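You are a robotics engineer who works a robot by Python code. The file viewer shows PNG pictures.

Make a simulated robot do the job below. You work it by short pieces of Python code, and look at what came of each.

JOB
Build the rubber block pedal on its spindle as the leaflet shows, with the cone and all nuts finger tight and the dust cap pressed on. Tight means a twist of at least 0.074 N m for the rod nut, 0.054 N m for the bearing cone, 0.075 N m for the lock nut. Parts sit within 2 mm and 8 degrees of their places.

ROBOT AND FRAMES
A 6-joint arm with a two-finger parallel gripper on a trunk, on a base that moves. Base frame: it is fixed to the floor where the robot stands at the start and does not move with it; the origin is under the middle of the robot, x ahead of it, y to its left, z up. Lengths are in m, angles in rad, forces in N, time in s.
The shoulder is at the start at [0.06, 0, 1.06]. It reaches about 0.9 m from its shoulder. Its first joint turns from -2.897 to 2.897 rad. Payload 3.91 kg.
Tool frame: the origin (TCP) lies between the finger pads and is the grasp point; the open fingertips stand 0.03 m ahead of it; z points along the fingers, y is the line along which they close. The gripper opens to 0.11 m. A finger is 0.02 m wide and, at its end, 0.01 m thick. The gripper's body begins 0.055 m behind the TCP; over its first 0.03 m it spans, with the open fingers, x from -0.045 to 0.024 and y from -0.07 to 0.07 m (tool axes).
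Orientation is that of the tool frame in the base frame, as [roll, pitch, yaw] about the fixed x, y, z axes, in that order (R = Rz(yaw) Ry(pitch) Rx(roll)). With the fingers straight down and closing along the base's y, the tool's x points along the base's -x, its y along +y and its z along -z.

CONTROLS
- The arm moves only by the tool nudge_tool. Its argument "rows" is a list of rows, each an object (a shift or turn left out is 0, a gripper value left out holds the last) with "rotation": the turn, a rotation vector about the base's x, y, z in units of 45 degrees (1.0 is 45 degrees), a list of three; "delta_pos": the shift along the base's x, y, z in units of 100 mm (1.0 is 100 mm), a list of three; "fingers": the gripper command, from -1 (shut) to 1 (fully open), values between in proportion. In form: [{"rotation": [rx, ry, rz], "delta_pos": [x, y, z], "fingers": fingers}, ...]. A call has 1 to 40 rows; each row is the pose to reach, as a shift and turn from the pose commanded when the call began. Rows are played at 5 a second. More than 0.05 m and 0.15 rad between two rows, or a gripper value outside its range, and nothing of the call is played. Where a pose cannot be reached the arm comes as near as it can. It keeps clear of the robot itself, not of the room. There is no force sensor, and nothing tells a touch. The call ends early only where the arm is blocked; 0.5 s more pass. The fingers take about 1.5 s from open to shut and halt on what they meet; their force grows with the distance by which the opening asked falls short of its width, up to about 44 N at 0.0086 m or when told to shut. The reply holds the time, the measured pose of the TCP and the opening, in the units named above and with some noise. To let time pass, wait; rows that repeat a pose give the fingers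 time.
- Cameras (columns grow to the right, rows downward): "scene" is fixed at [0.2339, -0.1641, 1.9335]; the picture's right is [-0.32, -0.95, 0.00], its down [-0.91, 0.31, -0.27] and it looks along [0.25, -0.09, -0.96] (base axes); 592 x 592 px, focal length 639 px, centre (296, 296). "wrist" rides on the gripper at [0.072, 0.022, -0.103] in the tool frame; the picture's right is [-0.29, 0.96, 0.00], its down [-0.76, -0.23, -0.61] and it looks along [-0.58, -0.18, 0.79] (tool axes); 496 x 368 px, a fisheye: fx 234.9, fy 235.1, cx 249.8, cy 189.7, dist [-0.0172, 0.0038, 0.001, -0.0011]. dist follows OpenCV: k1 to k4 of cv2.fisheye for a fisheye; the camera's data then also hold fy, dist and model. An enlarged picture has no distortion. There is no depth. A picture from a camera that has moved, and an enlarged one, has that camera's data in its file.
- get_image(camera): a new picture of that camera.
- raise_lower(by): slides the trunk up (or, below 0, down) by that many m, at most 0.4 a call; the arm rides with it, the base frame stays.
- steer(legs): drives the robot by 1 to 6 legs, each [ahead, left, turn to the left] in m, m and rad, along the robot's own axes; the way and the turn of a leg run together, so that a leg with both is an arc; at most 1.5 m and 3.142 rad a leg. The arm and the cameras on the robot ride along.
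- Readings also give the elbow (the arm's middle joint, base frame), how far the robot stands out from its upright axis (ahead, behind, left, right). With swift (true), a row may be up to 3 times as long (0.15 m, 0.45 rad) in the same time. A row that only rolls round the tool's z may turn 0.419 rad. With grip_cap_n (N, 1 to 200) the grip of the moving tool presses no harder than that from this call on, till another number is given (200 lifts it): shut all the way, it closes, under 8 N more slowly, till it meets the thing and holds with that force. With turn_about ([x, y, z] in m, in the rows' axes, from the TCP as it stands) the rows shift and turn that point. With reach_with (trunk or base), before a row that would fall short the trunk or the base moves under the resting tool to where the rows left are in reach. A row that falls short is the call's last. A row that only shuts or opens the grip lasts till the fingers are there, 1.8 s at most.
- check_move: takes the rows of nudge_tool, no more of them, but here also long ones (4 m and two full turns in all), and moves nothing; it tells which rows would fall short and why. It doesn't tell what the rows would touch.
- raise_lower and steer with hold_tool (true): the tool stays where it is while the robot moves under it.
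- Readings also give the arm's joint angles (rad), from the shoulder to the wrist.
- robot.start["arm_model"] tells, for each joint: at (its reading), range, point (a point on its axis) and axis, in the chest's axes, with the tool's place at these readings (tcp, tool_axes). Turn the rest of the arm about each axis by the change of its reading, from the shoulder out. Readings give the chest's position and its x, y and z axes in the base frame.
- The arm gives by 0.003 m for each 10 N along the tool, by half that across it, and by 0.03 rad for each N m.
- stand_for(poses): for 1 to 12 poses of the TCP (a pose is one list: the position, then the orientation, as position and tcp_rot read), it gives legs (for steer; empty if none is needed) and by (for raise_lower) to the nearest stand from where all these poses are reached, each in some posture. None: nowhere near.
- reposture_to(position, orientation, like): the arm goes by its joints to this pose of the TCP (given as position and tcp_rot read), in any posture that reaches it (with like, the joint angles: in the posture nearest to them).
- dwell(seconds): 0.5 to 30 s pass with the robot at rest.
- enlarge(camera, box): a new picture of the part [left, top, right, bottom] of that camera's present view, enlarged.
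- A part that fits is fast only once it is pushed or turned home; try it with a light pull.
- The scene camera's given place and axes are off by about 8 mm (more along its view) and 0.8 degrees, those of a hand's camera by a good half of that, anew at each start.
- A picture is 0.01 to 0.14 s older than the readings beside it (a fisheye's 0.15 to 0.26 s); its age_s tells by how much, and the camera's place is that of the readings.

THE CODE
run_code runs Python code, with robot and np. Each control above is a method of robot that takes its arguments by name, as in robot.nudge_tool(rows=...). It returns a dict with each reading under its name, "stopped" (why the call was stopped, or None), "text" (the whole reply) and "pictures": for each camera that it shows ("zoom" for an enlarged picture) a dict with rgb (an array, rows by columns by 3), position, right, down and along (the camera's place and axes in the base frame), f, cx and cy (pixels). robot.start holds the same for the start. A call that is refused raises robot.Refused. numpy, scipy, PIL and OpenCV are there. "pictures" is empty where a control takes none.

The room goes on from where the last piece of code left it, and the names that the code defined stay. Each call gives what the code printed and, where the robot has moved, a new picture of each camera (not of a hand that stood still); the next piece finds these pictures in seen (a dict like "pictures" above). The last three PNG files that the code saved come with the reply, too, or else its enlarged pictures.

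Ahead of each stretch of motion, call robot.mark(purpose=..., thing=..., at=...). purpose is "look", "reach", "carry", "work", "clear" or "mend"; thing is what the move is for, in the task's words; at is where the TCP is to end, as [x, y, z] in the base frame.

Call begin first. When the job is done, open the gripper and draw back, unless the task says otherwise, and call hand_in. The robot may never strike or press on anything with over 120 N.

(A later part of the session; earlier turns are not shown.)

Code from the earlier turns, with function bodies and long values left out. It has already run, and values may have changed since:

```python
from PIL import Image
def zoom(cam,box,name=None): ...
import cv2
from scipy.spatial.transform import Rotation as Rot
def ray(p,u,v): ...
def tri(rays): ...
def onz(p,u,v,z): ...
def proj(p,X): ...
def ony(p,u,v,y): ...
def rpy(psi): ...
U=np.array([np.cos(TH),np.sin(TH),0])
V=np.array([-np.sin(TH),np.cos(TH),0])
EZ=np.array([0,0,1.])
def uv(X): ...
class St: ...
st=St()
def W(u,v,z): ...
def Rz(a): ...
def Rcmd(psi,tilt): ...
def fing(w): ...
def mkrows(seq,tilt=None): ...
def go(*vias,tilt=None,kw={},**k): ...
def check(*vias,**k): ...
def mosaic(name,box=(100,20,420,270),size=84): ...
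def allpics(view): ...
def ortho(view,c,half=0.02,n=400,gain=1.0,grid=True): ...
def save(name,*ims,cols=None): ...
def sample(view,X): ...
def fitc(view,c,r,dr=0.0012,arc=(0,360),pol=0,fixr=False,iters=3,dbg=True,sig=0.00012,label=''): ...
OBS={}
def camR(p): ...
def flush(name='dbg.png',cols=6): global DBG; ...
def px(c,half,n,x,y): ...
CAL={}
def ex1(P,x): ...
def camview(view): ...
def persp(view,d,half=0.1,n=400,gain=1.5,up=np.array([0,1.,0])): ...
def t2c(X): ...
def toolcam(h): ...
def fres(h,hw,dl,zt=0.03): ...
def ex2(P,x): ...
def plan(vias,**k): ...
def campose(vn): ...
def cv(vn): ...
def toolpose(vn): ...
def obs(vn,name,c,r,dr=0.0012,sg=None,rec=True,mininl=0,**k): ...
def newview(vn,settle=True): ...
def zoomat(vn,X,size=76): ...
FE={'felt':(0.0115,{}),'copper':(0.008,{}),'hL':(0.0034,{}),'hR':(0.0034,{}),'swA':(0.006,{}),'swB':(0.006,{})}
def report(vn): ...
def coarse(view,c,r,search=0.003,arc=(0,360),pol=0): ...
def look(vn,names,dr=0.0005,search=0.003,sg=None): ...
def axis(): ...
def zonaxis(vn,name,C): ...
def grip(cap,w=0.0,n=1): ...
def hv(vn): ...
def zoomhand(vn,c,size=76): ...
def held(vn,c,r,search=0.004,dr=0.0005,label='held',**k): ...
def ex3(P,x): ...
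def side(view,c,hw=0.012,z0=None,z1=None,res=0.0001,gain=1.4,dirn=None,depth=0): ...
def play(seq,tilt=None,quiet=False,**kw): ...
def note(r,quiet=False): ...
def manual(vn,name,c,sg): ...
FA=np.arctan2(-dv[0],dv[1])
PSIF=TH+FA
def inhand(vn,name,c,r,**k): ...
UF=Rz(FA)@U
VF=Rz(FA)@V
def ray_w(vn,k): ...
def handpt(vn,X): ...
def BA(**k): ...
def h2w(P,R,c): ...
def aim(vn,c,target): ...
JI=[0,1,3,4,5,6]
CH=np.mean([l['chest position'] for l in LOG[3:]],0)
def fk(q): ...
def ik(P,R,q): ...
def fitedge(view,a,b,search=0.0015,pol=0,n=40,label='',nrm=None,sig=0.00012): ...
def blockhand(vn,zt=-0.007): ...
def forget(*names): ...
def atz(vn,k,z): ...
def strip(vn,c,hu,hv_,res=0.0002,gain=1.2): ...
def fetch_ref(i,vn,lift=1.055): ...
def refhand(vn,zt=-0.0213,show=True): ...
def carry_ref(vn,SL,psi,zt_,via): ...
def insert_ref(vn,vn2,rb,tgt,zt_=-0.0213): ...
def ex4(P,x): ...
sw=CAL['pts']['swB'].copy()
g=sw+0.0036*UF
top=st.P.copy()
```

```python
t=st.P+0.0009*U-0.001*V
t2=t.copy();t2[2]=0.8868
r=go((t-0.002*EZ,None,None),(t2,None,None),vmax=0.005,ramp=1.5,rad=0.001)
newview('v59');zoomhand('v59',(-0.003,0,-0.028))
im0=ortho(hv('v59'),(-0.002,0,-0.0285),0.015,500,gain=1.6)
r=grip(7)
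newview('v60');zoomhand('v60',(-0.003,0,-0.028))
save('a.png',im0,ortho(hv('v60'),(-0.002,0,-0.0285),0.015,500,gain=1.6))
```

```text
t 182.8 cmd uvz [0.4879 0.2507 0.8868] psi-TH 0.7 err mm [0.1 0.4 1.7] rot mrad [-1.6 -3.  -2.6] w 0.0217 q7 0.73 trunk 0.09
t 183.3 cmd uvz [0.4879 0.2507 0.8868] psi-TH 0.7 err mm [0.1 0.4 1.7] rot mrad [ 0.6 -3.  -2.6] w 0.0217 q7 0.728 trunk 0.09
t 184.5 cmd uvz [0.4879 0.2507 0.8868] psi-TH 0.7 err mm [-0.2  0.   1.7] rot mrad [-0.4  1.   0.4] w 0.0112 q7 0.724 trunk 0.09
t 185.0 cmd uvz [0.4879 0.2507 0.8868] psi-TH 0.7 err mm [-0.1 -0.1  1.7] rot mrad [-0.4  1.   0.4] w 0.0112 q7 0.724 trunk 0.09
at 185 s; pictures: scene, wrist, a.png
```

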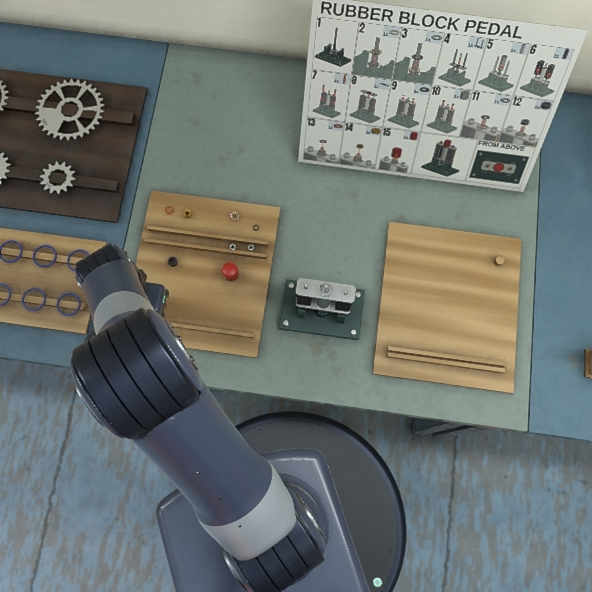

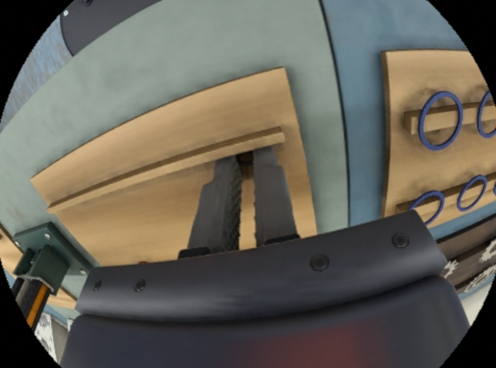

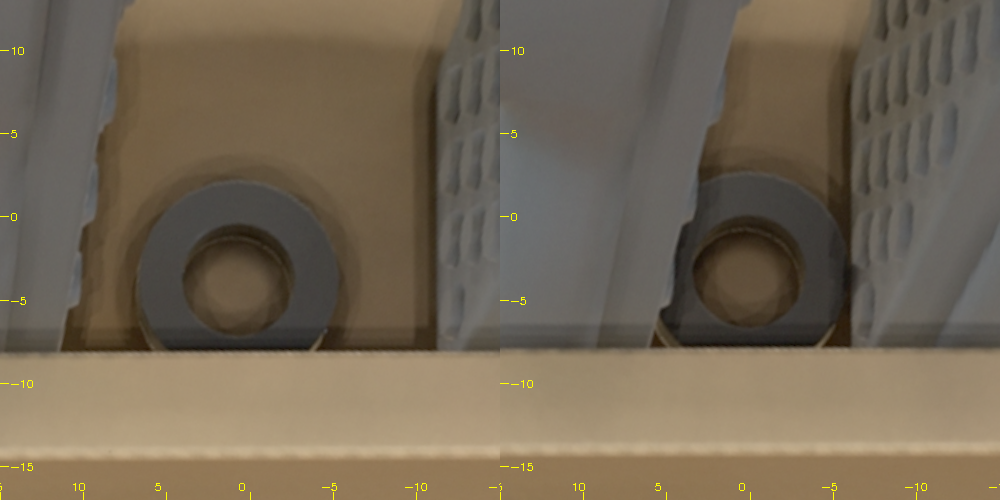

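```python
FE.pop('swB',None)
CAL['pts']['rL']=W(0.5410,-0.0231,0.99405);CAL['pts']['rR']=W(0.5410,-0.0850,0.99405)
rL=CAL['pts']['rL'].copy();g=rL+0.0033*UF
robot.mark(purpose='carry',thing='spring washer',at=[float(g[0]),float(g[1]),1.017])
r=go((st.P+0.09*EZ+0.003*U,None,None),(np.r_[g[:2]+0.08*V[:2]-0.012*U[:2],1.058],None,None),(np.r_[g[:2],1.055],None,None),(np.r_[g[:2],1.041],None,None),rad=[0.05,0.04,0.007],vmax=0.038)
forget('rL','rR')
def lookF(vn,rods=('rL','rR'),tip=True,bolts=('bFL','bFR','bNL','bNR')):
    look(vn,list(bolts),dr=0.0003)
    BA()
    if tip: look(vn,['tip'],dr=0.0003,search=0.0012)
    look(vn,list(rods),dr=0.0002,search=0.0012)
    BA();o=report(vn)
    for k in rods:
        if (vn,k) in OBS: print(k,np.round(uv(atz(vn,k,0.99405))*1000,2))
    return o
newview('v61');lookF('v61');zoomhand('v61',(-0.003,0,-0.028))
held('v61',(-0.0033,0.0001,-0.0285),0.00335,search=0,dr=0.0005,arc=(80,280));flush()
save('a.png',ortho(hv('v61'),(-0.003,0,-0.0285),0.015,500,gain=1.6))
```

```text
t 188.0 cmd uvz [ 0.5443 -0.0231  1.041 ] psi-TH 0.7 err mm [ 2.1 -0.1  0.3] rot mrad [-0.4  1.   0.4] w 0.0112 q7 0.017 trunk 0.09
t 188.5 cmd uvz [ 0.5443 -0.0231  1.041 ] psi-TH 0.7 err mm [2.1 0.1 0.5] rot mrad [-1.6 -1.   0.4] w 0.0112 q7 0.019 trunk 0.09
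v61 bFL [573.81   7.34 864.55] D 8.11 inl 0.94 
v61 bFR [ 578.4  -109.69  864.49] D 7.63 inl 0.26 SKIP
v61 bNL [505.75   6.42 864.52] D 7.91 inl 0.81 
v61 bNR [ 507.13 -111.7   864.52] D 7.86 inl 1.00 
v61 tip [ 541.07  -53.66 1007.12] D 5.92 inl 1.00 
v61 rL [541.21 -22.83 994.05] D 4.00 inl 0.96 
v61 rR [540.86 -84.79 994.05] D 4.00 inl 0.99 
v61 true [ 544.68  -22.24 1040.76] true-cmd [ 0.38  0.83 -0.24] true-read [-1.75  0.72 -0.74] rot-cmd [-0.9 -3.6 -2.4]
rL [540.99 -22.89 994.05]
rR [540.63 -84.82 994.05]
held [ -3.3   0.1 -28.5] D 6.72 inl 0.90
at 189 s; pictures: scene, wrist, dbg.png, a.png
```

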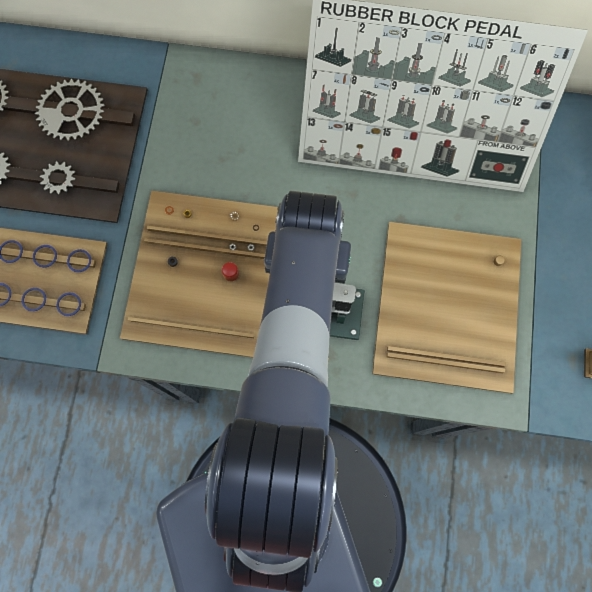

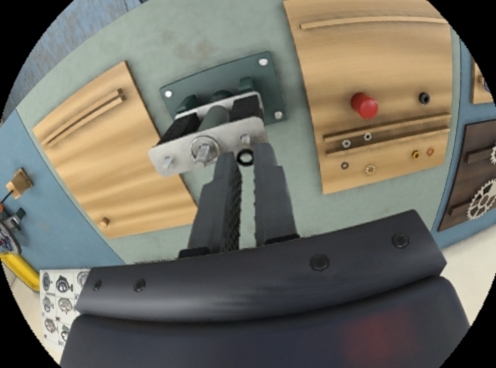

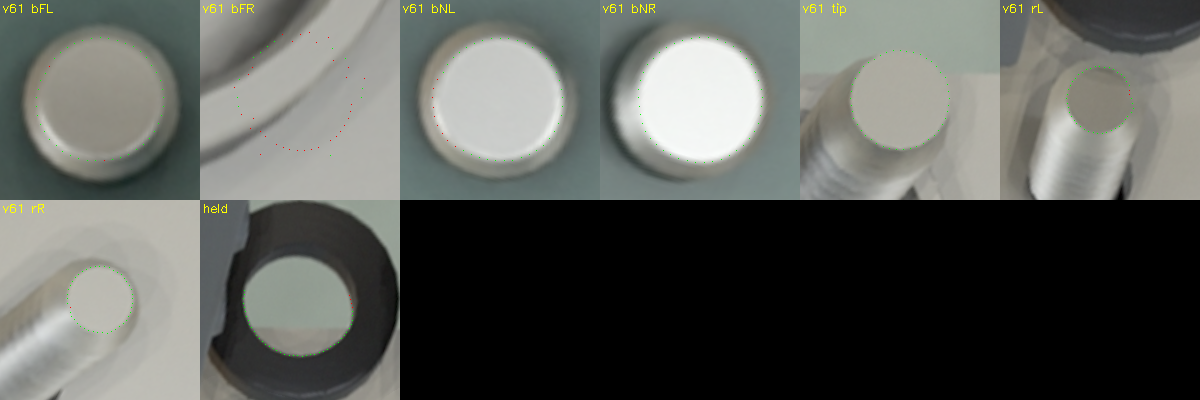

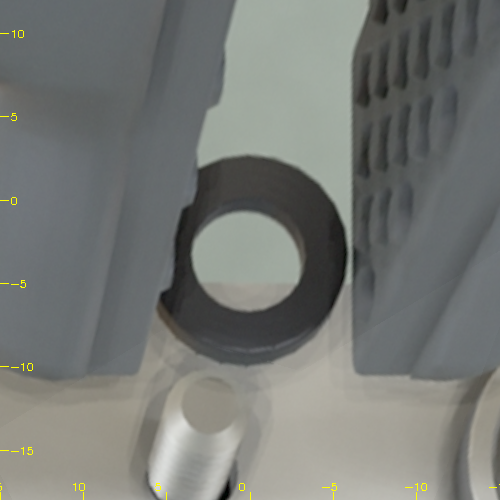

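```python
def put_washer(vn,c,pin,ztop,zrel,thing,wopen):
    t=aim(vn,c,np.r_[pin[:2],ztop+0.002])
    go((t+0.004*EZ,None,None),(t,None,None),(t-(ztop+0.002-zrel)*EZ,None,None),vmax=0.0035,rad=0.001,ramp=2)
rL=atz('v61','rL',0.99405)
put_washer('v61',(-0.0033,0.0001,-0.030),rL,0.99405,0.9872,'spring washer',0.017)
newview('v62');zoomhand('v62',(-0.003,0,-0.028))
im0=ortho(hv('v62'),(-0.003,0,-0.0285),0.015,500,gain=1.6)
save('a.png',im0)
```

```text
t 190.5 cmd uvz [ 0.5438 -0.0238  1.0175] psi-TH 0.7 err mm [ 2.1 -0.1 -0.6] rot mrad [ 0.6  2.  -0.6] w 0.0112 q7 0.012 trunk 0.09
t 191.0 cmd uvz [ 0.5438 -0.0238  1.0175] psi-TH 0.7 err mm [ 2.  -0.3 -0.6] rot mrad [ 0.6  2.  -0.6] w 0.0112 q7 0.012 trunk 0.09
at 191 s; pictures: scene, wrist, a.png
```

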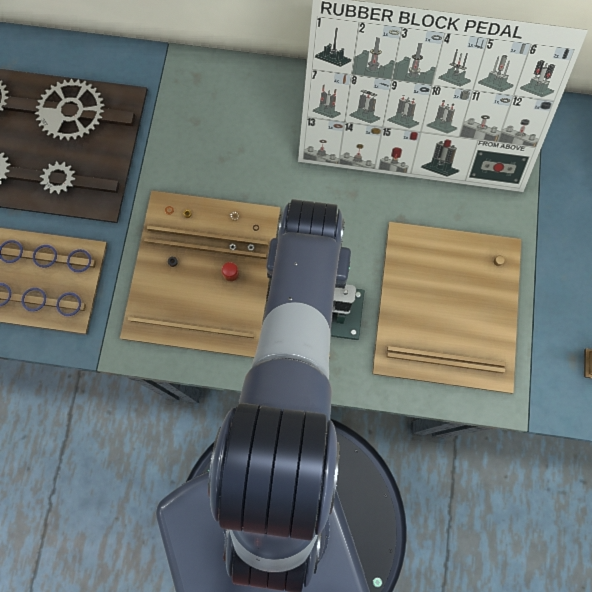

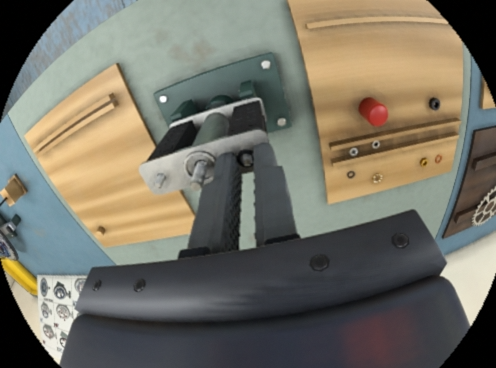

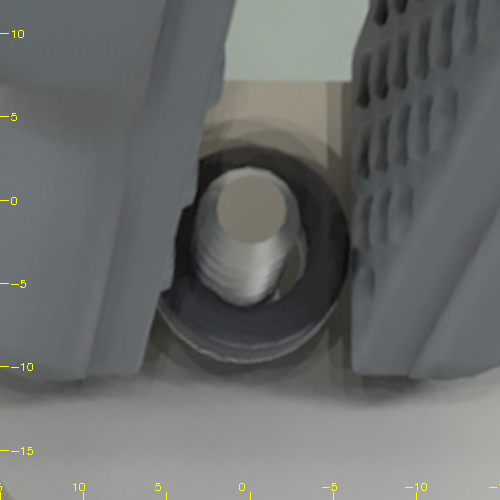

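```python
robot.mark(purpose='clear',thing='spring washer',at=[float(x) for x in st.P])
r=play([(st.P.copy(),st.psi,0.019)])
newview('v63');zoomhand('v63',(-0.003,0,-0.028));look('v63',['bFL','bNL','bNR','tip'],dr=0.0003);DBG=[]
Image.fromarray(zoom('wrist',[205,115,285,195])['rgb']).save('b.png')
sw=CAL['pts']['swA'].copy()
robot.mark(purpose='reach',thing='second spring washer',at=[float(sw[0]),float(sw[1]),0.8875])
top=st.P.copy();top[2]=1.05
r=go((top,None,None),(np.r_[sw[:2]-0.02*V[:2]-0.02*U[:2],1.02],None,0.023),(np.r_[sw[:2],0.95],None,None),(np.r_[sw[:2],0.899],None,None),rad=[0.012,0.05,0.03])
newview('v64');zoomat('v64',sw);look('v64',['copper'],dr=0.0003)
for c in [(0.628,0.119,0.8675),(0.632,0.0877,0.8675),(0.66,0.12,0.858),(0.689,0.128,0.86)]: zoomat('v64',W(*c))
flush()
save('a.png',ortho(cv('v64'),uv(sw),0.015,500,gain=1.5),ortho(cv('v64'),(0.632,0.105,0.8675),0.03,500,gain=1.3))
print(handpt('v64',sw)*1000)
```

```text
t 191.6 cmd uvz [ 0.5438 -0.0238  1.0175] psi-TH 0.7 err mm [-0.1  0.4  0. ] rot mrad [ 0.6  2.  -0.6] w 0.0193 q7 0.012 trunk 0.09
t 192.1 cmd uvz [ 0.5438 -0.0238  1.0175] psi-TH 0.7 err mm [-0.1  0.6  0. ] rot mrad [ 0.6  2.  -0.6] w 0.0193 q7 0.014 trunk 0.09
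v63 bFL [575.01   6.34 864.56] D 8.10 inl 1.00 
v63 bNL [507.05   5.44 864.53] D 7.90 inl 0.79 
v63 bNR [ 508.4  -112.42  864.53] D 7.84 inl 1.00 
v63 tip [ 537.73  -50.62 1007.12] D 5.82 inl 0.41 SKIP
t 194.5 cmd uvz [0.6728 0.0856 0.899 ] psi-TH 0.7 err mm [1.6 0.5 0.6] rot mrad [ 0.5  4.  -0.6] w 0.0236 q7 0.222 trunk 0.09
t 195.0 cmd uvz [0.6728 0.0856 0.899 ] psi-TH 0.7 err mm [1.3 0.6 0.1] rot mrad [ 0.6  2.  -0.6] w 0.0236 q7 0.223 trunk 0.09
v64 copper [681.3  244.87 858.99] D 15.59 inl 0.71 
[ -0.4937   1.0393 -37.3611]
at 195 s; pictures: scene, wrist, b.png, dbg.png, a.png
```

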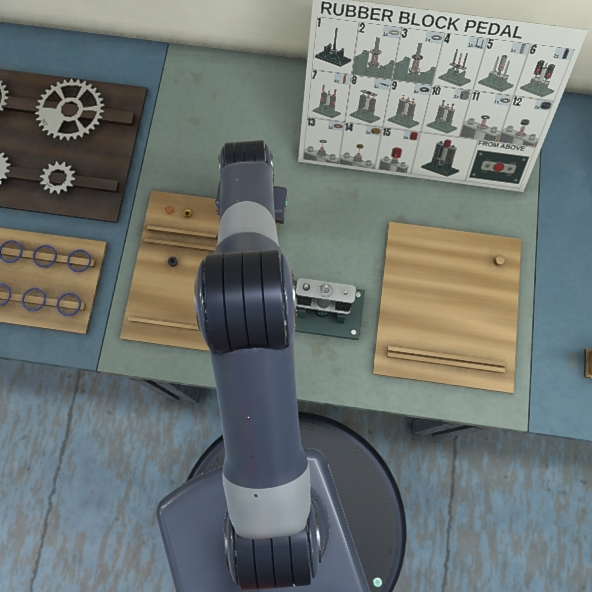

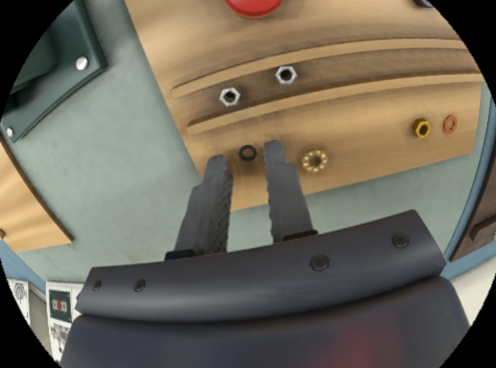

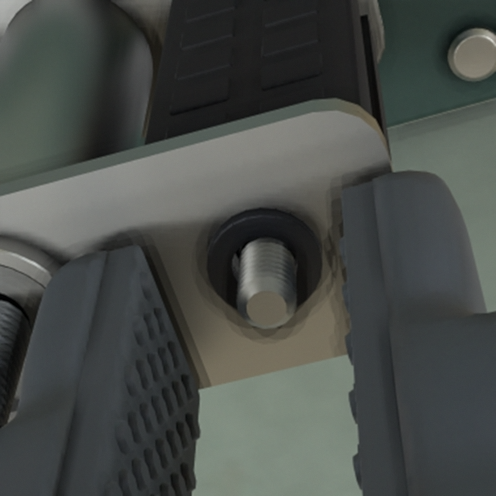

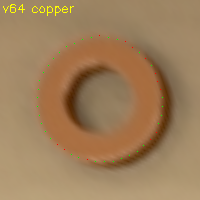

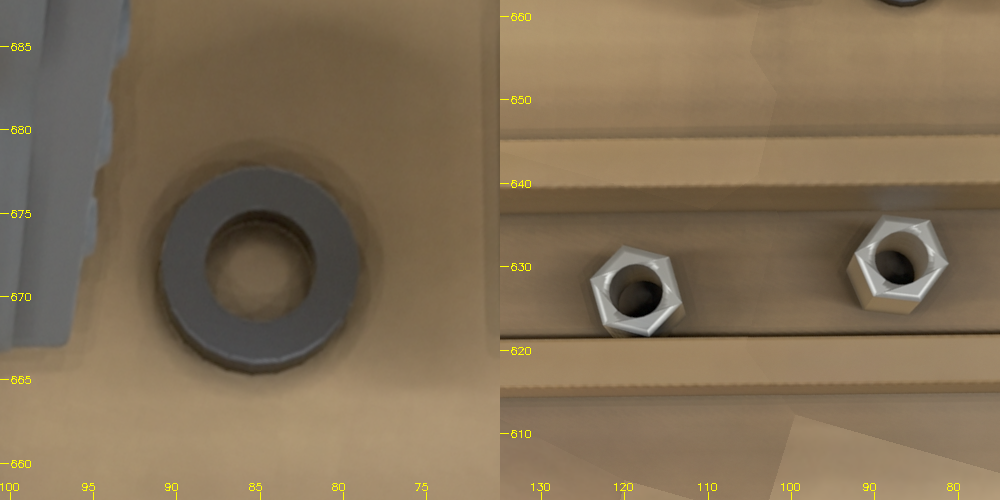

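```python
obs('v64','swA',(0.6718,0.085,0.8587),0.006,dr=0.0003,arc=(-100,100),pol=1)
for vn,a,b in [('scene',(628.2,119.8),(632.3,87.6)),('v11',(627.9,118.9),(631.9,87.6)),('v64',(627.1,118.5),(630.3,87.2))]:
    for k,c in [('nutA',a),('nutB',b)]:
        c=coarse(cv(vn),(c[0]/1000,c[1]/1000,0.8675),0.0032,0.001)
        obs(vn,k,c,0.0032,dr=0.0003,sg=0.0003 if vn=='scene' else 0.0008)
look('v64',['bFL','bFR'],dr=0.0003,search=0.006,sg=0.001)
flush()
BA();off=report('v64')
for k in ['nutA','nutB','swA','copper']: print(k,uv(CAL['pts'][k])*1000)
```

```text
v64 swA [670.8   85.34 858.7 ] D 13.49 inl 0.68 
scene nutA [627.72 119.74 867.5 ] D 6.43 inl 1.00 
scene nutB [631.78  87.48 867.5 ] D 6.47 inl 0.99 
v11 nutA [627.67 119.89 867.5 ] D 6.50 inl 0.93 
v11 nutB [631.71  87.63 867.5 ] D 6.54 inl 0.69 
v64 nutA [627.09 118.68 867.5 ] D 6.47 inl 1.00 
v64 nutB [631.02  86.79 867.5 ] D 6.47 inl 0.91 
v64 bFL [574.09   6.16 864.56] D 7.67 inl 0.86 
v64 bFR [ 575.35 -110.07  864.5 ] D 7.88 inl 0.58 SKIP
v64 true [673.59  85.66 898.12] true-cmd [ 0.8   0.05 -0.88] true-read [-0.49 -0.57 -0.98] rot-cmd [-2.6 -3.5 -1.9]
nutA [627.9674 119.9308 866.5761]
nutB [632.0956  87.3142 866.2231]
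swA [672.8737  85.8234 857.8658]
copper [682.4767 247.4508 858.9486]
at 195 s; pictures: dbg.png
```

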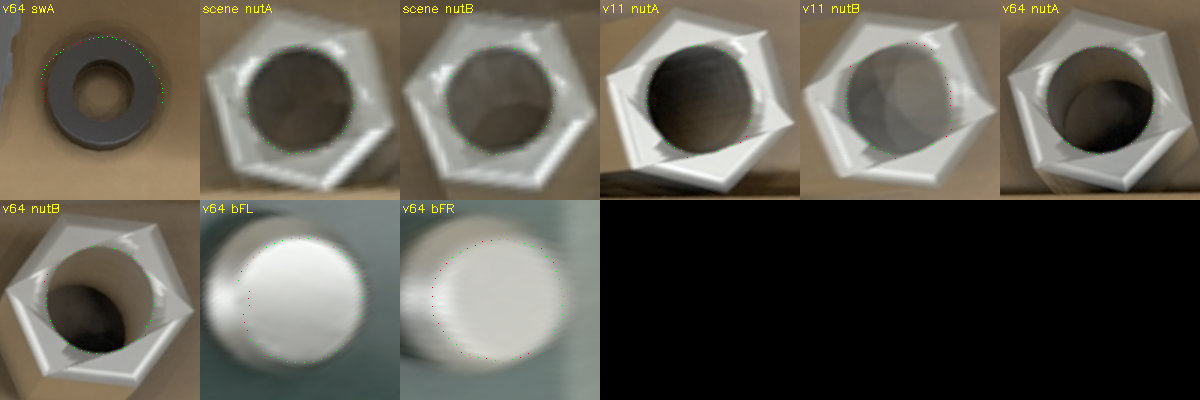

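```python
_p=CAL['poses'].pop('v64');manual('v64','swA',px(uv(sw),0.015,500,260,266),0.0005);CAL['poses']['v64']=_p
BA();off=report('v64');sw=CAL['pts']['swA'].copy();print(uv(sw),handpt('v64',sw)*1000)
for k in ['nutA','nutB']: print(k,uv(CAL['pts'][k])*1000)
t2=aim('v64',(0,0,-0.030),np.r_[sw[:2],sw[2]-0.0015-0.0006])
r=go((np.r_[t2[:2],st.P[2]-0.003],None,None),(t2,None,None),vmax=0.005,ramp=1.5,rad=0.001)
r=grip(7)
newview('v65');zoomhand('v65',(0,0,-0.028))
save('a.png',ortho(hv('v65'),(0,0,-0.0285),0.015,500,gain=1.6))
```

```text
v64 true [673.54  85.31 897.43] true-cmd [ 0.76 -0.3  -1.57] true-read [-0.54 -0.93 -1.67] rot-cmd [ 1.5 -0.6 -2.6]
[0.6728 0.0856 0.8587] [ -0.7877   0.2124 -38.7065]
nutA [627.7002 119.6418 867.2143]
nutB [631.7066  87.3234 867.2364]
t 196.2 cmd uvz [0.672  0.0858 0.8882] psi-TH 0.7 err mm [2.5 0.3 0.1] rot mrad [ 0.6  2.  -0.6] w 0.0236 q7 0.222 trunk 0.09
t 198.1 cmd uvz [0.672  0.0858 0.8882] psi-TH 0.7 err mm [2.3 0.5 0.1] rot mrad [ 0.6  2.  -0.6] w 0.0106 q7 0.223 trunk 0.09
t 198.6 cmd uvz [0.672  0.0858 0.8882] psi-TH 0.7 err mm [2.3 0.5 0.1] rot mrad [ 0.6  2.  -0.6] w 0.0107 q7 0.223 trunk 0.09
at 199 s; pictures: scene, wrist, a.png
```

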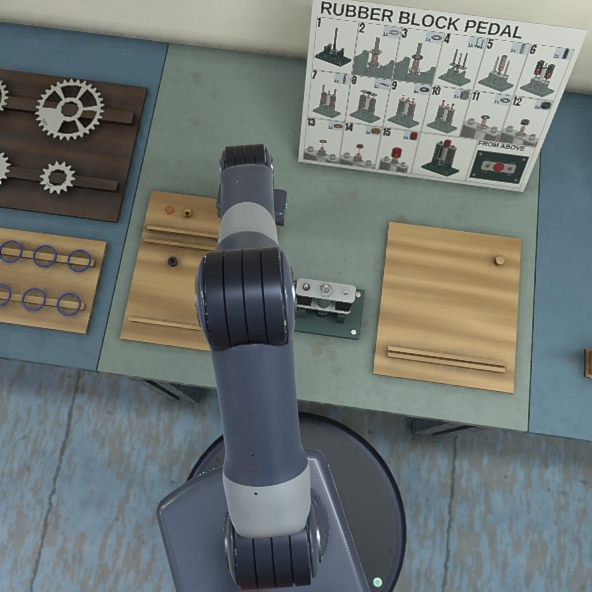

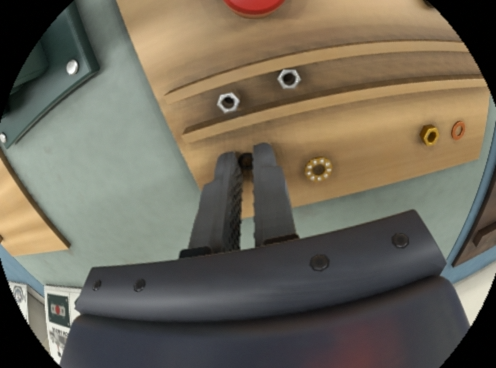

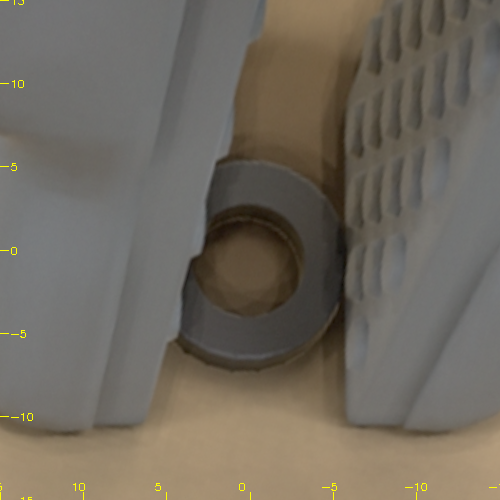

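```python
FE['nutA']=FE['nutB']=(0.00323,{})
look('v65',['nutA','nutB'],dr=0.0003);look('v65',['bFL'],dr=0.0003,search=0.005,sg=0.001);look('v65',['copper'],dr=0.0003,sg=0.001)
flush();BA();report('v65');report('v64')
for vn in ['v60','v65']:
    held(vn,(-0.0033 if vn=='v60' else -0.00055,0.0002,-0.0285),0.00335,search=0,dr=0.0003,arc=(140,330),pol=1)
DBG=[]
```

```text
v65 nutA [628.07 120.05 867.21] D 6.57 inl 1.00 
v65 nutB [632.1   87.69 867.24] D 6.58 inl 0.91 
v65 bFL [574.23   6.18 864.49] D 7.70 inl 0.80 
v65 copper [683.49 248.56 858.71] D 15.91 inl 0.79 
v65 true [673.19  85.39 887.23] true-cmd [ 1.19 -0.44 -0.97] true-read [-1.07 -0.94 -1.07] rot-cmd [ 0.7 -2.2 -3. ]
v64 true [673.55  85.3  897.46] true-cmd [ 0.76 -0.31 -1.54] true-read [-0.53 -0.94 -1.64] rot-cmd [ 1.9 -0.8 -2.6]
held [ -3.29   0.05 -28.5 ] D 6.72 inl 0.86
held [ -0.62   0.08 -28.5 ] D 6.71 inl 0.91
at 199 s; pictures: dbg.png
```

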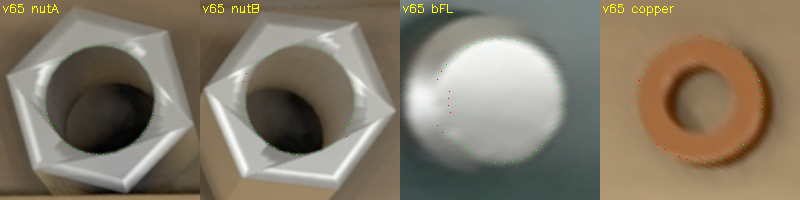

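```python
FE.pop('swA',None)
rR=atz('v61','rR',0.99405);g=rR+0.0006*UF
robot.mark(purpose='carry',thing='second spring washer',at=[float(g[0]),float(g[1]),1.017])
r=go((st.P+0.09*EZ,None,None),(np.r_[g[:2]+0.05*V[:2]+0.06*U[:2],1.062],None,None),(np.r_[g[:2],1.058],None,None),(np.r_[g[:2],1.041],None,None),rad=[0.05,0.04,0.008],vmax=0.038)
forget('rL','rR')
newview('v66');lookF('v66');zoomhand('v66',(0,0,-0.028))
c,_=held('v66',(-0.0006,0.0001,-0.0285),0.00335,search=0,dr=0.0005,arc=(110,300),pol=-1);flush()
save('a.png',ortho(hv('v66'),(-0.003,0,-0.0285),0.015,500,gain=1.6))
```

```text
t 201.4 cmd uvz [ 0.5412 -0.0848  1.041 ] psi-TH 0.7 err mm [2.7 0.7 0.1] rot mrad [-0.6  2.   0.4] w 0.0107 q7 -0.152 trunk 0.09
t 201.9 cmd uvz [ 0.5412 -0.0848  1.041 ] psi-TH 0.7 err mm [2.7 0.6 0.1] rot mrad [-0.6  2.   0.4] w 0.0107 q7 -0.152 trunk 0.09
v66 bFL [571.56   6.71 864.48] D 7.98 inl 0.31 SKIP
v66 bFR [ 573.71 -112.34  864.43] D 8.09 inl 0.50 SKIP
v66 bNL [505.9    4.   864.46] D 8.06 inl 0.87 
v66 bNR [ 507.2  -113.87  864.45] D 7.84 inl 0.90 
v66 tip [ 540.86  -53.65 1007.09] D 5.91 inl 0.89 
v66 rL [540.89 -23.09 994.05] D 4.00 inl 0.91 
v66 rR [540.73 -85.01 994.05] D 4.00 inl 0.92 
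v66 true [ 541.81  -85.17 1040.67] true-cmd [ 0.57 -0.37 -0.33] true-read [-2.1  -0.97 -0.43] rot-cmd [-1.  -2.4 -2.7]
rL [540.86 -23.15 994.05]
rR [540.69 -85.07 994.05]
held [ -0.88   0.13 -28.5 ] D 6.34 inl 0.77
at 202 s; pictures: scene, wrist, dbg.png, a.png
```

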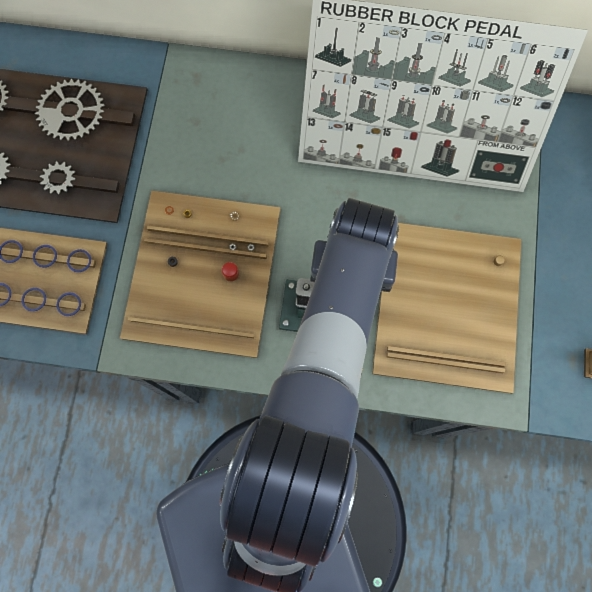

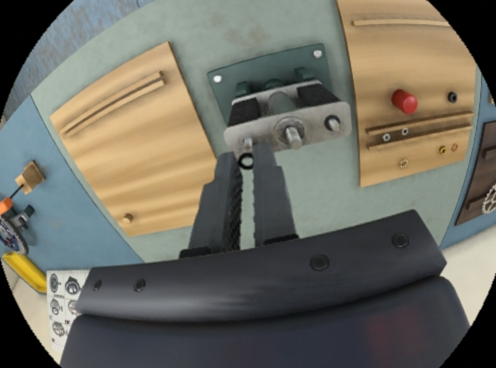

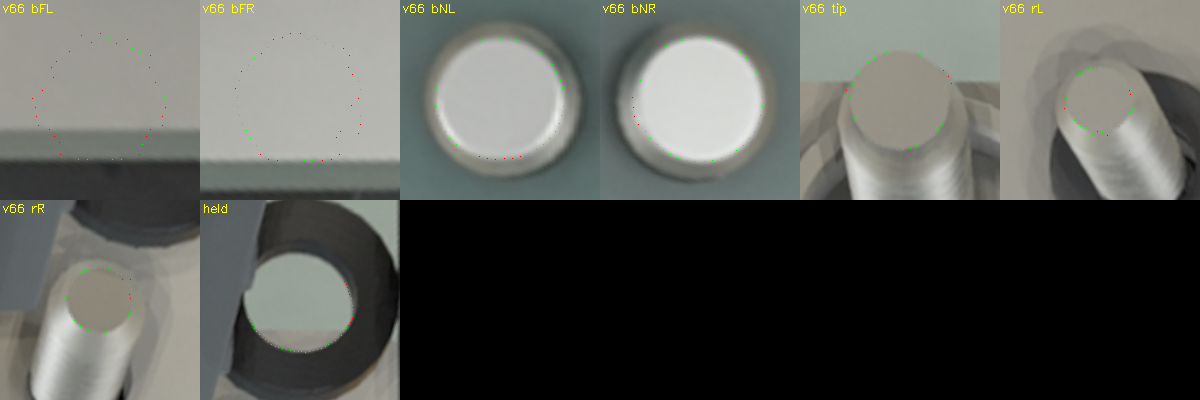

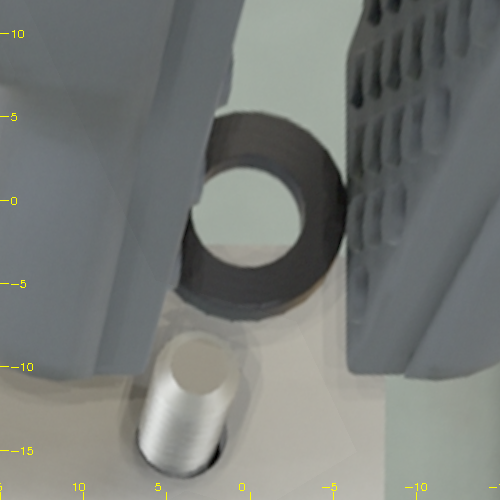

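```python
rR=atz('v66','rR',0.99405)
put_washer('v66',(-0.00062,0.0001,-0.030),rR,0.99405,0.9872,'spring washer',0.017)
newview('v67');zoomhand('v67',(0,0,-0.028))
save('a.png',ortho(hv('v67'),(-0.003,0,-0.0285),0.015,500,gain=1.6))
```

```text
t 203.9 cmd uvz [ 0.5407 -0.0848  1.0175] psi-TH 0.7 err mm [-0.9 -0.3 -0.2] rot mrad [-0.6  2.   0.4] w 0.0107 q7 -0.152 trunk 0.09
t 204.4 cmd uvz [ 0.5407 -0.0848  1.0175] psi-TH 0.7 err mm [-0.9 -0.4 -0.1] rot mrad [-0.6  2.   0.4] w 0.0107 q7 -0.152 trunk 0.09
at 204 s; pictures: scene, wrist, a.png
```

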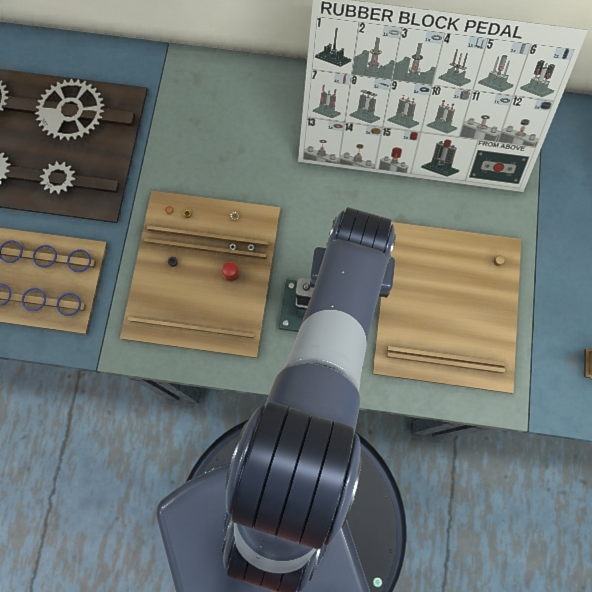

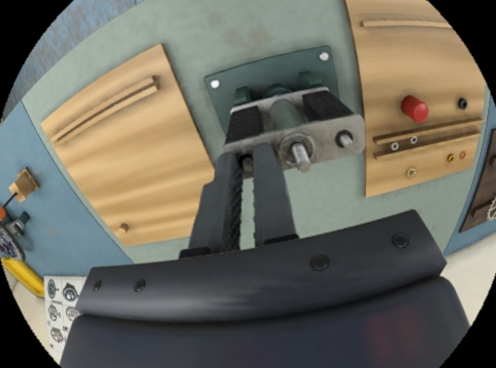

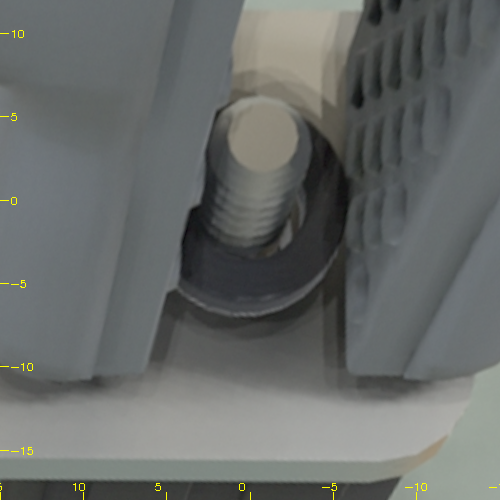

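```python
robot.mark(purpose='clear',thing='second spring washer',at=[float(x) for x in st.P])
r=play([(st.P.copy(),st.psi,0.019)])
newview('v68');zoomhand('v68',(0,0,-0.028))
Image.fromarray(zoom('wrist',[205,115,285,195])['rgb']).save('b.png')
# finger outline on its inner face
def plane_img(view,o,ex,ey,hx,hy,res=0.0001,gain=1.6):
    tx=np.arange(-hx,hx,res);ty=np.arange(hy,-hy,-res)
    X=np.array(o)[None,None]+tx[None,:,None]*np.array(ex)+ty[:,None,None]*np.array(ey)
    return np.clip(255*(sample(view,X)/255)**(1/gain),0,255).astype(np.uint8).copy()
im=plane_img(hv('v15'),W(0,-(0.086/2+0.00117),-0.01),U,EZ,0.02,0.03)
for x in(-0.01,0.01): cv2.line(im,(int((x+0.02)/0.0001),0),(int((x+0.02)/0.0001),600),(255,0,0),1)
cv2.line(im,(0,500),(400,500),(255,0,0),1)
save('a.png',im)
for nm,u0 in [('near rail far edge',0.6219),('far rail near edge',0.6398)]:
    L_=[]
    for vn in ['scene','v11','v64','v3b','v2']:
        a,b=fitedge(cv(vn),(u0,0.098,0.8694),(u0-0.0001,0.108,0.8694),search=0.0012,label=nm+' '+vn)
        p=uv(cv(vn)['base']['position']);m=(a+b)/2;L_.append(((m[0]-p[0])/(m[2]-p[2]),m[0]))
    L_=np.array(L_);k=np.polyfit(L_[:,0],L_[:,1],1);print(nm,'u',k[1]*1000,'z',869.4-k[0]*1000,np.round((np.polyval(k,L_[:,0])-L_[:,1])*1000,2))
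```

```text
t 205.0 cmd uvz [ 0.5407 -0.0848  1.0175] psi-TH 0.7 err mm [-0.6 -0.3 -0.3] rot mrad [-0.6  2.   0.4] w 0.0189 q7 -0.152 trunk 0.09
t 205.5 cmd uvz [ 0.5407 -0.0848  1.0175] psi-TH 0.7 err mm [-0.6 -0.3 -0.3] rot mrad [-0.6  2.   0.4] w 0.0189 q7 -0.152 trunk 0.09
near rail far edge scene mid [621.82 103.   869.4 ] turn 0.21 deg inl 1.00
near rail far edge v11 mid [621.9 103.  869.4] turn 0.18 deg inl 1.00
near rail far edge v64 mid [621.78 103.   869.4 ] turn -0.16 deg inl 1.00
near rail far edge v3b mid [621.72 103.   869.4 ] turn 0.95 deg inl 0.60
near rail far edge v2 mid [621.95 103.   869.4 ] turn 0.05 deg inl 0.82
near rail far edge u 621.8310868049343 z 869.4074792693883 [ 0.02 -0.07  0.06  0.11 -0.12]
far rail near edge scene mid [640.03 103.   869.4 ] turn 0.14 deg inl 1.00
far rail near edge v11 mid [640.1 103.  869.4] turn -0.06 deg inl 1.00
far rail near edge v64 mid [639.97 103.   869.4 ] turn -0.55 deg inl 1.00
far rail near edge v3b mid [639.72 103.   869.4 ] turn 1.90 deg inl 0.17
far rail near edge v2 mid [640.07 103.   869.4 ] turn 0.03 deg inl 0.80
far rail near edge u 640.1262191724686 z 869.0593544966076 [-0.03 -0.04  0.05  0.19 -0.18]
at 206 s; pictures: scene, wrist, b.png, a.png
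```

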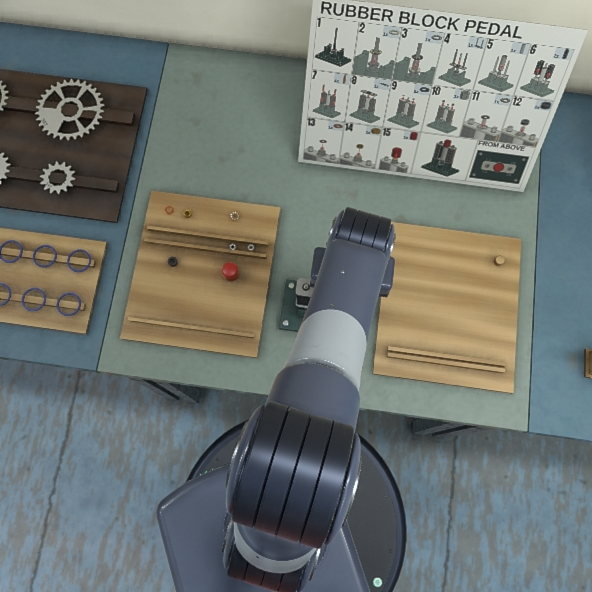

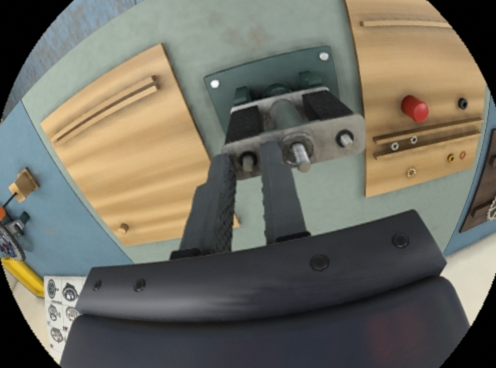

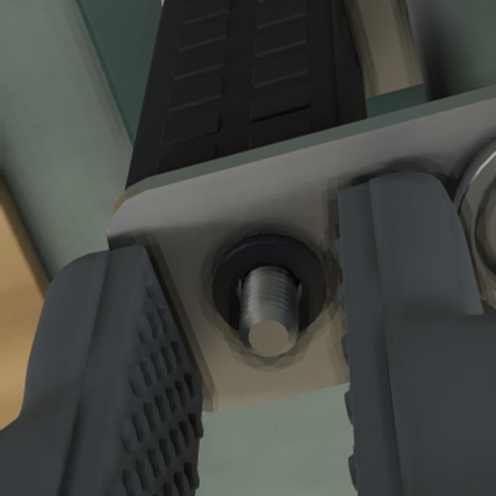

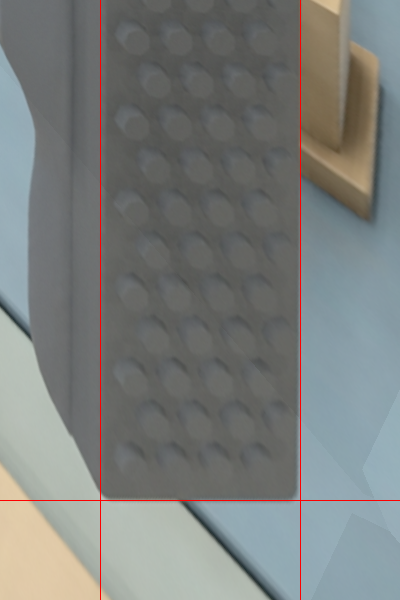

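```python
def corner_pose(al,v,margin=0.0005,vlean=None):
    """al>0: hand leans away from the robot (fingers point back toward it). TCP with the finger's low corner wedged in the channel"""
    un=0.62185-(v-0.103)*np.tan(FA);uf=un+0.0182;a=abs(al)
    d=0.0182/(np.tan(a)+1/np.tan(a));uc=uf-d*np.tan(a) if al>0 else un+d*np.tan(a)
    C=W(uc,v,0.8693-d+margin)
    zt=-np.sin(al)*UF-np.cos(al)*EZ;e=np.cos(al)*UF-np.sin(al)*EZ
    return C-np.sign(al)*0.01*e-0.03*zt,C
q0=np.array(st.r['joint angles'])[JI];CH0=CH.copy()
for dz in (0,0.09):
    CH=CH0+[0,0,dz]
    for al in (35,40,43,46):
        for v in (0.0873,0.1196):
            a=np.radians(al);P,C=corner_pose(a,v);q=q0
            for s in np.linspace(0,1,15): q=ik(st.P+(P-st.P)*s,Rcmd(PSIF,a*s*VF),q)
            print(dz,al,v,np.round(q,2),uv(C)*1000)
CH=CH0
```

```text
0 35 0.0873 [0.27 1.12 0.94 0.11 1.68 0.17] [634.2425  87.3    861.2488]
0 35 0.1196 [0.21 1.14 0.9  0.14 1.7  0.22] [633.872  119.6    861.2488]
0 40 0.0873 [0.27 1.18 0.85 0.12 1.79 0.17] [632.7103  87.3    860.8382]
0 40 0.1196 [0.22 1.2  0.81 0.16 1.81 0.22] [632.3398 119.6    860.8382]
0 43 0.0873 [0.27 1.22 0.8  0.13 1.86 0.17] [631.7649  87.3    860.7222]
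0 43 0.1196 [0.22 1.24 0.76 0.17 1.88 0.22] [631.3944 119.6    860.7222]
0 46 0.0873 [0.28 1.26 0.75 0.14 1.93 0.17] [630.8125  87.3    860.7055]
0 46 0.1196 [0.23 1.28 0.71 0.18 1.94 0.23] [630.442  119.6    860.7055]
0.09 35 0.0873 [0.27 1.29 0.9  0.11 1.55 0.15] [634.2425  87.3    861.2488]
0.09 35 0.1196 [0.21 1.31 0.86 0.14 1.57 0.2 ] [633.872  119.6    861.2488]
0.09 40 0.0873 [0.27 1.35 0.8  0.12 1.68 0.16] [632.7103  87.3    860.8382]
0.09 40 0.1196 [0.22 1.37 0.76 0.15 1.69 0.2 ] [632.3398 119.6    860.8382]
0.09 43 0.0873 [0.27 1.39 0.74 0.13 1.75 0.16] [631.7649  87.3    860.7222]
0.09 43 0.1196 [0.22 1.41 0.7  0.16 1.77 0.2 ] [631.3944 119.6    860.7222]
0.09 46 0.0873 [0.28 1.43 0.68 0.13 1.82 0.16] [630.8125  87.3    860.7055]
0.09 46 0.1196 [0.23 1.45 0.63 0.17 1.84 0.21] [630.442  119.6    860.7055]
at 206 s; pictures: none, as the robot has not moved
```

```python
st.al=0.0
def plan(vias,vmax=0.044,wmax=0.135,rad=0.04,ramp=3):
    pts=[np.r_[st.P,st.psi,st.al,0.]];ws=[st.w]
    for i,v in enumerate(vias):
        last=pts[-1];al=v[3] if len(v)>3 and v[3] is not None else last[4]
        pts.append(np.r_[last[:3] if v[0] is None else v[0],last[3] if v[1] is None else v[1],al,i+1.])
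        ws.append(ws[-1] if v[2] is None else v[2])
    pts=np.array(pts);dense=[pts[0]]
    for i in range(1,len(pts)):
        s=dense[-1].copy()
        if i<len(pts)-1:
            a,b,c=pts[i-1],pts[i],pts[i+1]
            la=np.linalg.norm((b-a)[:3]);lc=np.linalg.norm((c-b)[:3]);rr=rad[i-1] if hasattr(rad,'__len__') else rad
            p0=b+(a-b)*min(rr/max(la,1e-9),0.5);p2=b+(c-b)*min(rr/max(lc,1e-9),0.5)
            for t in np.linspace(0,1,41)[1:]: dense.append(s+(p0-s)*t)
            for t in np.linspace(0,1,21)[1:]: dense.append((1-t)**2*p0+2*t*(1-t)*b+t*t*p2)
        else:
            for t in np.linspace(0,1,41)[1:]: dense.append(s+(pts[i]-s)*t)
    D=np.array(dense);dd=np.diff(D,axis=0)
    cost=np.maximum(np.linalg.norm(dd[:,:3],axis=1)/vmax,np.hypot(dd[:,3],dd[:,4])/wmax)+1e-9
    s=np.r_[0,np.cumsum(cost)];T=s[-1];n=max(1,int(np.ceil(T)))
    while True:
        k=np.arange(n);sp=np.minimum(1,np.minimum((k+0.7)/ramp,(n-k-0.4)/ramp))
        if sp.sum()>=T: break
        n+=1
    ss=np.cumsum(sp)/sp.sum()*T
    out=np.stack([np.interp(ss,s,D[:,j]) for j in range(6)],1)
    return [(o[:3],o[3],ws[min(int(np.floor(o[5]-0.1))+1,len(ws)-1)] if o[5]>0.1 else ws[0],o[4]) for o in out]
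def mkrows(seq):
    Rc=Rcmd(st.psi,st.al*VF);rows=[];prev=np.zeros(3)
    for e in seq:
        P,psi,w=e[:3];al=e[3] if len(e)>3 else st.al
        rv=Rot.from_matrix(Rcmd(psi,al*VF)@Rc.T).as_rotvec();n=np.linalg.norm(rv)
        ax=rv/n if n>1e-6 else (prev/np.linalg.norm(prev) if np.linalg.norm(prev)>1e-6 else EZ)
        rv=min([rv+2*np.pi*k*ax for k in(-2,-1,0,1,2)],key=lambda c:np.linalg.norm(c-prev));prev=rv
        rows.append({'rotation':[float(x) for x in rv/(np.pi/4)],'delta_pos':[float(x) for x in (P-st.P)/0.1],'fingers':fing(w)})
    return rows
def play(seq,quiet=False,**kw):
    r=None
    while seq:
        part,seq=seq[:40],seq[40:]
        r=robot.nudge_tool(rows=mkrows(part),**kw);e=part[-1]
        st.P=np.array(e[0],float);st.psi=float(e[1]);st.w=float(e[2])
        if len(e)>3: st.al=float(e[3])
        st.tilt=st.al*VF
        note(r,quiet)
        if r['stopped']:
            print('STOPPED',r['text']);raise RuntimeError('stopped')
    return r
def go(*vias,kw={},**k): return play(plan(list(vias),**k),**kw)
def check(*vias,**k): return robot.check_move(rows=mkrows(plan(list(vias),**k)[:40]))['text']
AL=np.radians(45);nB=CAL['pts']['nutB'].copy()
PB,CB=corner_pose(AL,uv(nB)[1])
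top=st.P.copy();top[2]=1.06
v=[(top,None,None),(PB+W(-0.03,-0.04,0.15),None,0.022,AL*0.5),(PB+W(0,0,0.06),None,None,AL),(PB+0.018*EZ,None,None)]
print(check(*v,rad=[0.012,0.05,0.02]),len(plan(v,rad=[0.012,0.05,0.02])))
print(check(*v,(PB,None,None),rad=[0.012,0.05,0.02,0.001]))
for e in plan(v,rad=[0.012,0.05,0.02]):
    print(np.round(uv(h2w(e[0],Rcmd(e[1],e[3]*VF),(0,0,-0.03)))*1000),round(np.degrees(e[3])),e[2])
```

```text
every row is in reach 11
every row is in reach
[541. -85. 997.] 0 0.019
[ 541.  -85. 1021.] 0 0.019
[ 555.  -55. 1025.] 5 0.022
[ 572.  -19. 1020.] 11 0.022
[ 589.   17. 1014.] 18 0.022
[603.  46. 998.] 25 0.022
[612.  65. 974.] 32 0.022
[619.  78. 947.] 40 0.022
[624.  87. 917.] 45 0.022
[624.  87. 894.] 45 0.022
[624.  87. 886.] 45 0.022
at 206 s; pictures: scene, wrist
```

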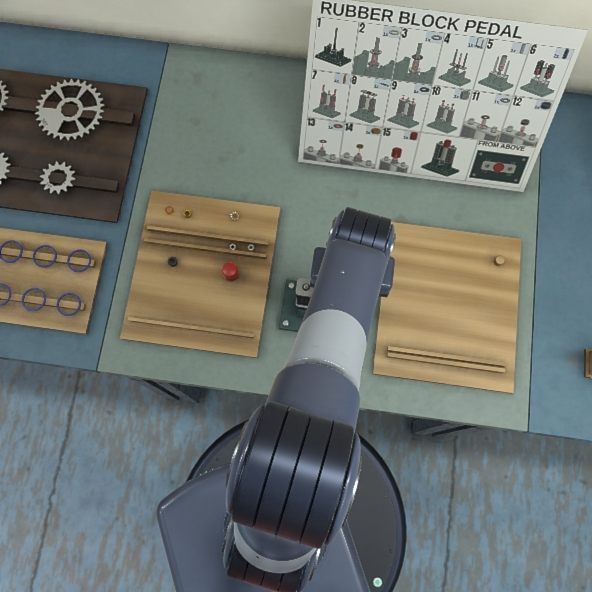

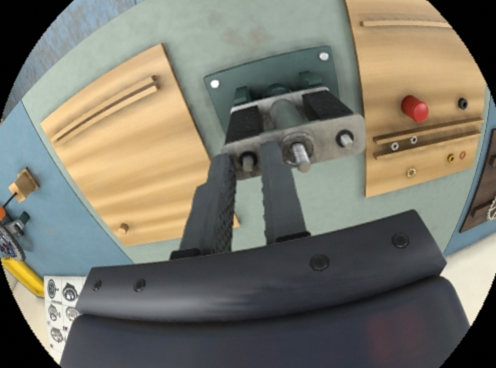

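```python
robot.mark(purpose='reach',thing='rod nut',at=[float(x) for x in PB])
top[2]=1.075
v=[(top,None,None),(PB+W(-0.03,-0.04,0.16),None,0.022,AL*0.5),(PB+W(0,0,0.06),None,None,AL),(PB+0.018*EZ,None,None)]
r=go(*v,rad=[0.012,0.05,0.02],vmax=0.032,wmax=0.11)
newview('v69');look('v69',['nutA','nutB'],dr=0.0003,search=0.004,sg=0.0006);look('v69',['bFL','bFR','bNL'],dr=0.0003,search=0.005,sg=0.0008)
flush();BA();report('v69');print(st.r['joint angles'])
P,R=toolpose('v69');print('low corner',uv(h2w(P,R,(0.01,0,-0.03)))*1000,'want',uv(CB)*1000)
Image.fromarray(zoom('wrist',[190,100,320,230])['rgb']).save('b.png')
```

```text
t 208.7 cmd uvz [0.6453 0.0875 0.907 ] psi-TH 0.7 err mm [ 1.4 -0.3  0.6] rot mrad [ 0.5 -2.4  4. ] w 0.0215 q7 0.176 trunk 0.09
t 209.2 cmd uvz [0.6453 0.0875 0.907 ] psi-TH 0.7 err mm [ 1.5 -0.3  0.7] rot mrad [ 0.5 -2.4  4. ] w 0.0215 q7 0.176 trunk 0.09
v69 nutA [628.08 118.74 867.19] D 6.56 inl 1.00 
v69 nutB [632.1   86.35 867.29] D 6.59 inl 0.98 
v69 bFL [574.07   4.21 864.46] D 7.90 inl 0.74 
v69 bFR [ 575.16 -114.66  864.4 ] D 8.09 inl 0.89 
v69 bNL [505.68   3.41 864.44] D 8.16 inl 0.86 
v69 true [645.3   87.04 906.76] true-cmd [ 0.03 -0.46 -0.22] true-read [-1.49 -0.18 -0.94] rot-cmd [-2.2 -7.4  1.6]
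[0.272, 1.211, 0.0, 0.773, 0.136, 1.927, 0.176]
low corner [631.3741  86.793  878.3743] want [631.1297  87.335  860.7   ]
at 209 s; pictures: scene, wrist, dbg.png, b.png
```

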